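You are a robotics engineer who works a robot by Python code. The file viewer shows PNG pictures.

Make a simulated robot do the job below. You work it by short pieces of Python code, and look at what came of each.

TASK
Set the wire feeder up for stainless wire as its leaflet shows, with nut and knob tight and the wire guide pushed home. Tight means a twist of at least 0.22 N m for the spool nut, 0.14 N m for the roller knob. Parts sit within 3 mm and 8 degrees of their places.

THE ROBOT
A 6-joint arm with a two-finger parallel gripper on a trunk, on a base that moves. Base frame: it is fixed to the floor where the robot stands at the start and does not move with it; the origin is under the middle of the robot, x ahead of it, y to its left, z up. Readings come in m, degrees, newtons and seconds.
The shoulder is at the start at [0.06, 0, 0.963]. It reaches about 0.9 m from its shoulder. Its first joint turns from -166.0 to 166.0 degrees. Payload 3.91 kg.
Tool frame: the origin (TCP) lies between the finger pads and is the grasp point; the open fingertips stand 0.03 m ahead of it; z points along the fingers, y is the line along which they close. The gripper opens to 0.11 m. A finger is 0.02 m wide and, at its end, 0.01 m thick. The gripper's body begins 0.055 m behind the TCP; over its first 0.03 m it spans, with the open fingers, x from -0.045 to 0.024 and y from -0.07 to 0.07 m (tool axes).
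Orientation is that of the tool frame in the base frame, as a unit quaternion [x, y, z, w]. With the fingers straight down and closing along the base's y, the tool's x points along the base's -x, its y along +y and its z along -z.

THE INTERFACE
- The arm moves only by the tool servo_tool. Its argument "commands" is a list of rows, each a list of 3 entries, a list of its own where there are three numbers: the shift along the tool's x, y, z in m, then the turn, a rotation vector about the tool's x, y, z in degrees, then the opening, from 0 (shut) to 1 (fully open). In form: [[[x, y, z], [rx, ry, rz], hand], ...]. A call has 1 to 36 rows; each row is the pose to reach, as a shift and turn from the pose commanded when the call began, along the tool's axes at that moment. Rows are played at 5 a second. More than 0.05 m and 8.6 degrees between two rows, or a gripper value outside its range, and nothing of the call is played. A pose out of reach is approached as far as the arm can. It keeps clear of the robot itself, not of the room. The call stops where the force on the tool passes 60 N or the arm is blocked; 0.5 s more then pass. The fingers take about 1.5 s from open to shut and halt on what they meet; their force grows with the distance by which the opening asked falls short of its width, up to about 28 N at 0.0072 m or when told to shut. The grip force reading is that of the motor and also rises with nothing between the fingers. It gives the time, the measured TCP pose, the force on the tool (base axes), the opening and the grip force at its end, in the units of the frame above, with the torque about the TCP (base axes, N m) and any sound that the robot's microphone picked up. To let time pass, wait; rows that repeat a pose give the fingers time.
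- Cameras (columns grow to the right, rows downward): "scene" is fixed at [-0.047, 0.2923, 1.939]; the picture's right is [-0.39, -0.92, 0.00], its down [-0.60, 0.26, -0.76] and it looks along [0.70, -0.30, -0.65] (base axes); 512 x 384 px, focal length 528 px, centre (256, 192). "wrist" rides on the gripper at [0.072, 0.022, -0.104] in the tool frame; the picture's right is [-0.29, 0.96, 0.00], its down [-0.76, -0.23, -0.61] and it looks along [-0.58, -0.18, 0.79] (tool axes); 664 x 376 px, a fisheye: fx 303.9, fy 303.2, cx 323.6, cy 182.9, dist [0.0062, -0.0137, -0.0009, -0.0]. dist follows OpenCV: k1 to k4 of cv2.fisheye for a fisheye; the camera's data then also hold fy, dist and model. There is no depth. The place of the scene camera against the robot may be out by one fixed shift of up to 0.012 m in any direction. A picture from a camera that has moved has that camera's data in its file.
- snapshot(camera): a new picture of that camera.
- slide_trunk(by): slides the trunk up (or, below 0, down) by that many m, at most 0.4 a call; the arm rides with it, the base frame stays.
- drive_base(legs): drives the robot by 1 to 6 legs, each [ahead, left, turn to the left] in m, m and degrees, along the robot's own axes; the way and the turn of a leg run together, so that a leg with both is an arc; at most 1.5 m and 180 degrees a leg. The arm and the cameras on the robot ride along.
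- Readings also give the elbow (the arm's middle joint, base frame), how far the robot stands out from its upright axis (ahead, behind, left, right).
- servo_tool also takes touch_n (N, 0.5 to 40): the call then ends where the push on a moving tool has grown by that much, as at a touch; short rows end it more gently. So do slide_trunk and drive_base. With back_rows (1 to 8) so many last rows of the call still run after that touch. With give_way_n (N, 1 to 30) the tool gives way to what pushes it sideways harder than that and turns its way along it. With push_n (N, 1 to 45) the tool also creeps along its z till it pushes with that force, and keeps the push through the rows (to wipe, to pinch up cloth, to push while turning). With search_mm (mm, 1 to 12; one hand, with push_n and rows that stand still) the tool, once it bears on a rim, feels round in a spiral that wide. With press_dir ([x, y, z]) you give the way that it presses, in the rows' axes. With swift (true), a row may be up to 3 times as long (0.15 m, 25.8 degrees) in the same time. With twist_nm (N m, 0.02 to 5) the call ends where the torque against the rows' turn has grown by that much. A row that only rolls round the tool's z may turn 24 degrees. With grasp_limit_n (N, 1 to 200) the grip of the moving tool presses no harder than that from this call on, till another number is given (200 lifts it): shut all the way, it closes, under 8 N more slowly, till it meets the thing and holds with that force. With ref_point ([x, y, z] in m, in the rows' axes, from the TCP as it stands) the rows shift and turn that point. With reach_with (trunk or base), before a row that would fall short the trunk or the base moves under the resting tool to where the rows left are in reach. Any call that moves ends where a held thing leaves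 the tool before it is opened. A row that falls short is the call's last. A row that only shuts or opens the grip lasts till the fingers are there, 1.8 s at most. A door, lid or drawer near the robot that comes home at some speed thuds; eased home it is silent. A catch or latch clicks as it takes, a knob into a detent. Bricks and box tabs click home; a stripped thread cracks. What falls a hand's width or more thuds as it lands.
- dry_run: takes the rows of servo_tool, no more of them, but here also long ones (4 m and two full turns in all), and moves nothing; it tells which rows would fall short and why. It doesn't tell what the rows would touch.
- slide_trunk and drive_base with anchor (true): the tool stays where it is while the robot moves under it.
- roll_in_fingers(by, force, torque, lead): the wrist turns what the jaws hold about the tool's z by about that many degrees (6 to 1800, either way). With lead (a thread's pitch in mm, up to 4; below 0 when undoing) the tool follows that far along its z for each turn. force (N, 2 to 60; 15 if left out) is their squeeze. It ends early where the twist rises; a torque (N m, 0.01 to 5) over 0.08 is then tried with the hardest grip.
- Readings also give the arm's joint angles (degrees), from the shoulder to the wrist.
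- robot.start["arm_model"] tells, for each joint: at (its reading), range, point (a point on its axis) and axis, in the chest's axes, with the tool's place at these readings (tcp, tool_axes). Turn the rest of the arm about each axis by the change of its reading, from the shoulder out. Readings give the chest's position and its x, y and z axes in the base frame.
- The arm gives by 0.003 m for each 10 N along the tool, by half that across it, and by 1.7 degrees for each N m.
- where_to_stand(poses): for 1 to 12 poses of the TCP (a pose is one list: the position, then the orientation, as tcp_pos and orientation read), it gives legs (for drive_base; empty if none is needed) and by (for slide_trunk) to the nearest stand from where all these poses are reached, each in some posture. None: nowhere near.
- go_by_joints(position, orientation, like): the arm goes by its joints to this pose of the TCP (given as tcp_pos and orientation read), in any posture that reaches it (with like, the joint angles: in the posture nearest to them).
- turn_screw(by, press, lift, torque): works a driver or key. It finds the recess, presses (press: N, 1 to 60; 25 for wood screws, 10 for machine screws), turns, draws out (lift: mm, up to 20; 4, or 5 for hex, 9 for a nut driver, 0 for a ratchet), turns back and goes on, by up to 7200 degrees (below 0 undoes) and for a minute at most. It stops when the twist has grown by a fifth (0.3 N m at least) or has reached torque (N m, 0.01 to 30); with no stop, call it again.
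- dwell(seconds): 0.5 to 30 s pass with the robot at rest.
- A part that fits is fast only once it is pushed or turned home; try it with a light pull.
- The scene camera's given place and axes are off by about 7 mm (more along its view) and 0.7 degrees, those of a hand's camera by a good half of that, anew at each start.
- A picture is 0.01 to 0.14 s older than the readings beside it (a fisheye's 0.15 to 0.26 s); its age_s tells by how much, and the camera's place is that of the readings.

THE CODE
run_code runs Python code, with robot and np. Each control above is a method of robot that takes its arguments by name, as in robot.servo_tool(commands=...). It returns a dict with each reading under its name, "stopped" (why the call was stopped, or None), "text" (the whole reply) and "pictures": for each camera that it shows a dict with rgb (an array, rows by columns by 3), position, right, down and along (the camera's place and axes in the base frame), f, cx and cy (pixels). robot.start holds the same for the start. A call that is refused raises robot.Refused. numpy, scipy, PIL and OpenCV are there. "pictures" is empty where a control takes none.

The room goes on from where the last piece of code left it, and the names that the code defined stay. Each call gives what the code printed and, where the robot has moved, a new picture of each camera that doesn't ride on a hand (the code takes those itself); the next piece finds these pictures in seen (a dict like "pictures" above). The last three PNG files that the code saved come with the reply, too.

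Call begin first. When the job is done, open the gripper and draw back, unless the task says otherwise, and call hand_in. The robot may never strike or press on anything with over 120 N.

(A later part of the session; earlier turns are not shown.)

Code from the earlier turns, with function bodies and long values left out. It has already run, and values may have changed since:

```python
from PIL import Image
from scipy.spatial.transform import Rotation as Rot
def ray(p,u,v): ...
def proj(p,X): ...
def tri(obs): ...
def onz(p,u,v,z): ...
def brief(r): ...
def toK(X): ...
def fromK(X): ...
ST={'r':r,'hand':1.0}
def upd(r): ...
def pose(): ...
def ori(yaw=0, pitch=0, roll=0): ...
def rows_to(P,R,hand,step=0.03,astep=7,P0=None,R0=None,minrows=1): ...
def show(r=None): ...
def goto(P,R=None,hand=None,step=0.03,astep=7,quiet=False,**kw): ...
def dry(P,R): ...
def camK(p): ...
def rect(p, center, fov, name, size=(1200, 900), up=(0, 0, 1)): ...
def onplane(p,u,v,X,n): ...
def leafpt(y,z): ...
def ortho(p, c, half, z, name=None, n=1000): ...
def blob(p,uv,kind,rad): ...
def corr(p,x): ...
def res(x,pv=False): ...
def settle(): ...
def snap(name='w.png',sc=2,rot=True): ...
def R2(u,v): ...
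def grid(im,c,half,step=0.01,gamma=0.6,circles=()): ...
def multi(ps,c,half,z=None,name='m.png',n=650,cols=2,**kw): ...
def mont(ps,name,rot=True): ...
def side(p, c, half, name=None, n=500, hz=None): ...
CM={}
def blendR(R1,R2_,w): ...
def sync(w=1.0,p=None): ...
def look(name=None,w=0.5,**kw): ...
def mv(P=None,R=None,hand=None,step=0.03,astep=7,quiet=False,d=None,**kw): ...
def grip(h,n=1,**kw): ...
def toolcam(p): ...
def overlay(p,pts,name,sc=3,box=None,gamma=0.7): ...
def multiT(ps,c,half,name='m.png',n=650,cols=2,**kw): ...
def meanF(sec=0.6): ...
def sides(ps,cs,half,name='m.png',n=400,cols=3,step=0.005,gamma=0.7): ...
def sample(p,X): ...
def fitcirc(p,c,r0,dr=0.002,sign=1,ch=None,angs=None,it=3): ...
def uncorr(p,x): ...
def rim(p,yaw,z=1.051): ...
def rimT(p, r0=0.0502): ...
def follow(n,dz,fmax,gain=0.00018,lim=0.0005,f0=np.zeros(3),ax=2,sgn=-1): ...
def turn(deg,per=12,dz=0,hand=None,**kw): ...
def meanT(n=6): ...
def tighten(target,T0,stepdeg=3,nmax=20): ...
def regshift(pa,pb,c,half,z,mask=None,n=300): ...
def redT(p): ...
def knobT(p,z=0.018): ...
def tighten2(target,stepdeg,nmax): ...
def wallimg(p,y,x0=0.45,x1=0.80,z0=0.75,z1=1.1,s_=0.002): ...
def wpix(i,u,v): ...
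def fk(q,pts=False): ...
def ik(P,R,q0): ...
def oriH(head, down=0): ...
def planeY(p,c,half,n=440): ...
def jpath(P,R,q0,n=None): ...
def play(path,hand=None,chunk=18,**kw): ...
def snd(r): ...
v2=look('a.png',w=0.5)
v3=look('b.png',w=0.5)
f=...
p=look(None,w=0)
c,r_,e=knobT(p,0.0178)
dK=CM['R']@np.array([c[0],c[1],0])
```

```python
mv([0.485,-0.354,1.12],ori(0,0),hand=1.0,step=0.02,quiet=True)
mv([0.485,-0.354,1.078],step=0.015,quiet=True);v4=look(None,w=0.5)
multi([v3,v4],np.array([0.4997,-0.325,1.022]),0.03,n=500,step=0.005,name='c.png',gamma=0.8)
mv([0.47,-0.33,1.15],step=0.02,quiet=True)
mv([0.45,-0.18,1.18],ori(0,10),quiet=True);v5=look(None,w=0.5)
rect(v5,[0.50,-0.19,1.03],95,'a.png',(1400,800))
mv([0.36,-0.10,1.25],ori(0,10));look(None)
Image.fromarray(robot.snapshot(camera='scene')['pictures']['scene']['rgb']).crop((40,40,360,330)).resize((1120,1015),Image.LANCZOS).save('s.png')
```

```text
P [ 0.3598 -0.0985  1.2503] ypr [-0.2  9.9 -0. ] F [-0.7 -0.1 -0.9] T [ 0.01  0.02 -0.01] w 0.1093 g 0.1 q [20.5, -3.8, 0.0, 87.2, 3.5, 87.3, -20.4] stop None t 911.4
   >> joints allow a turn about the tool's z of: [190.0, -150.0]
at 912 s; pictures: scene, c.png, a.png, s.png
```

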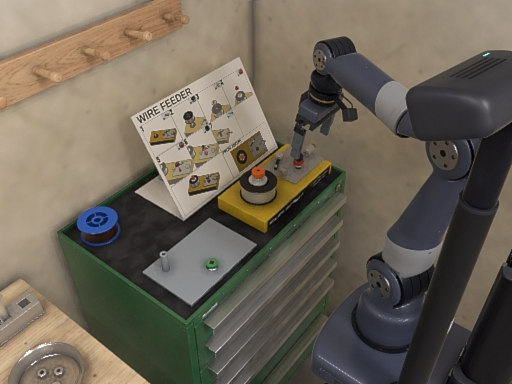

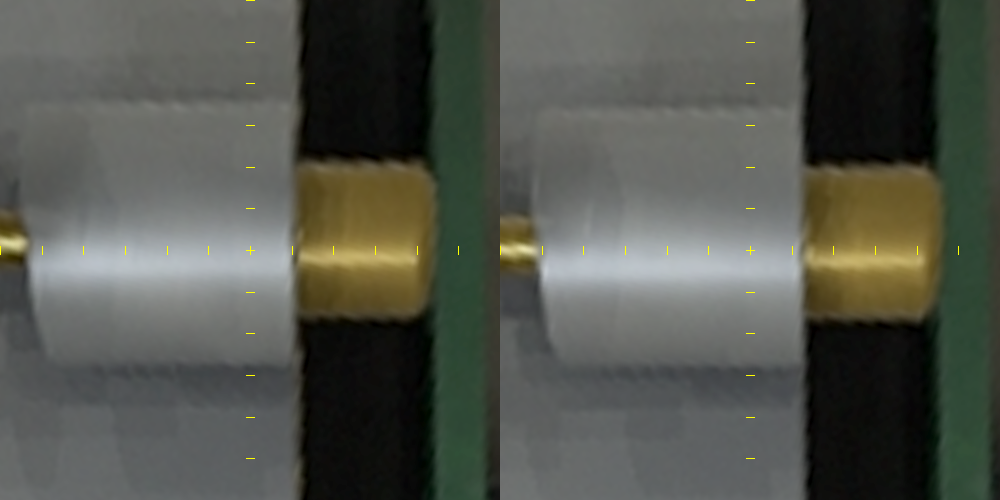

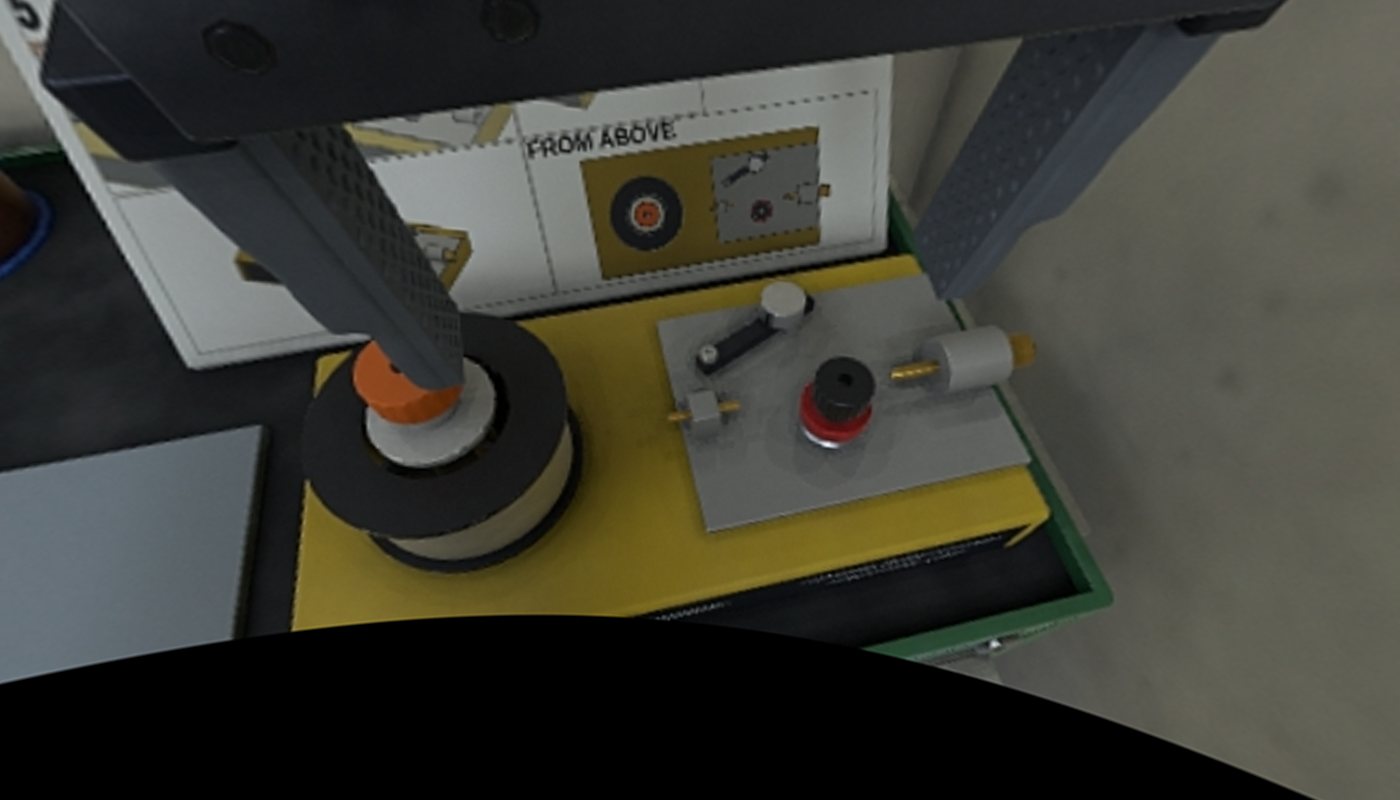

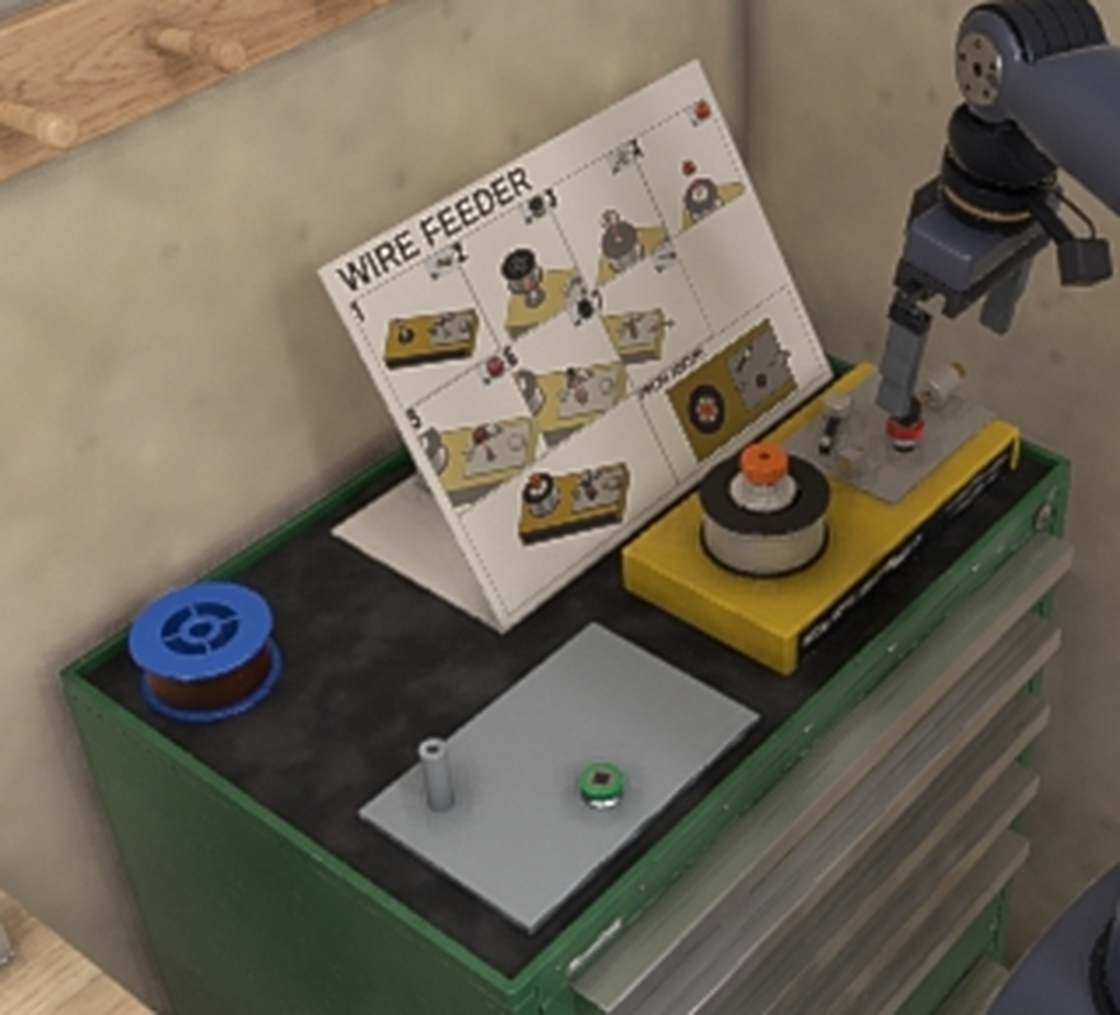

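Request:
hand_in()

```text
Handed in.
```

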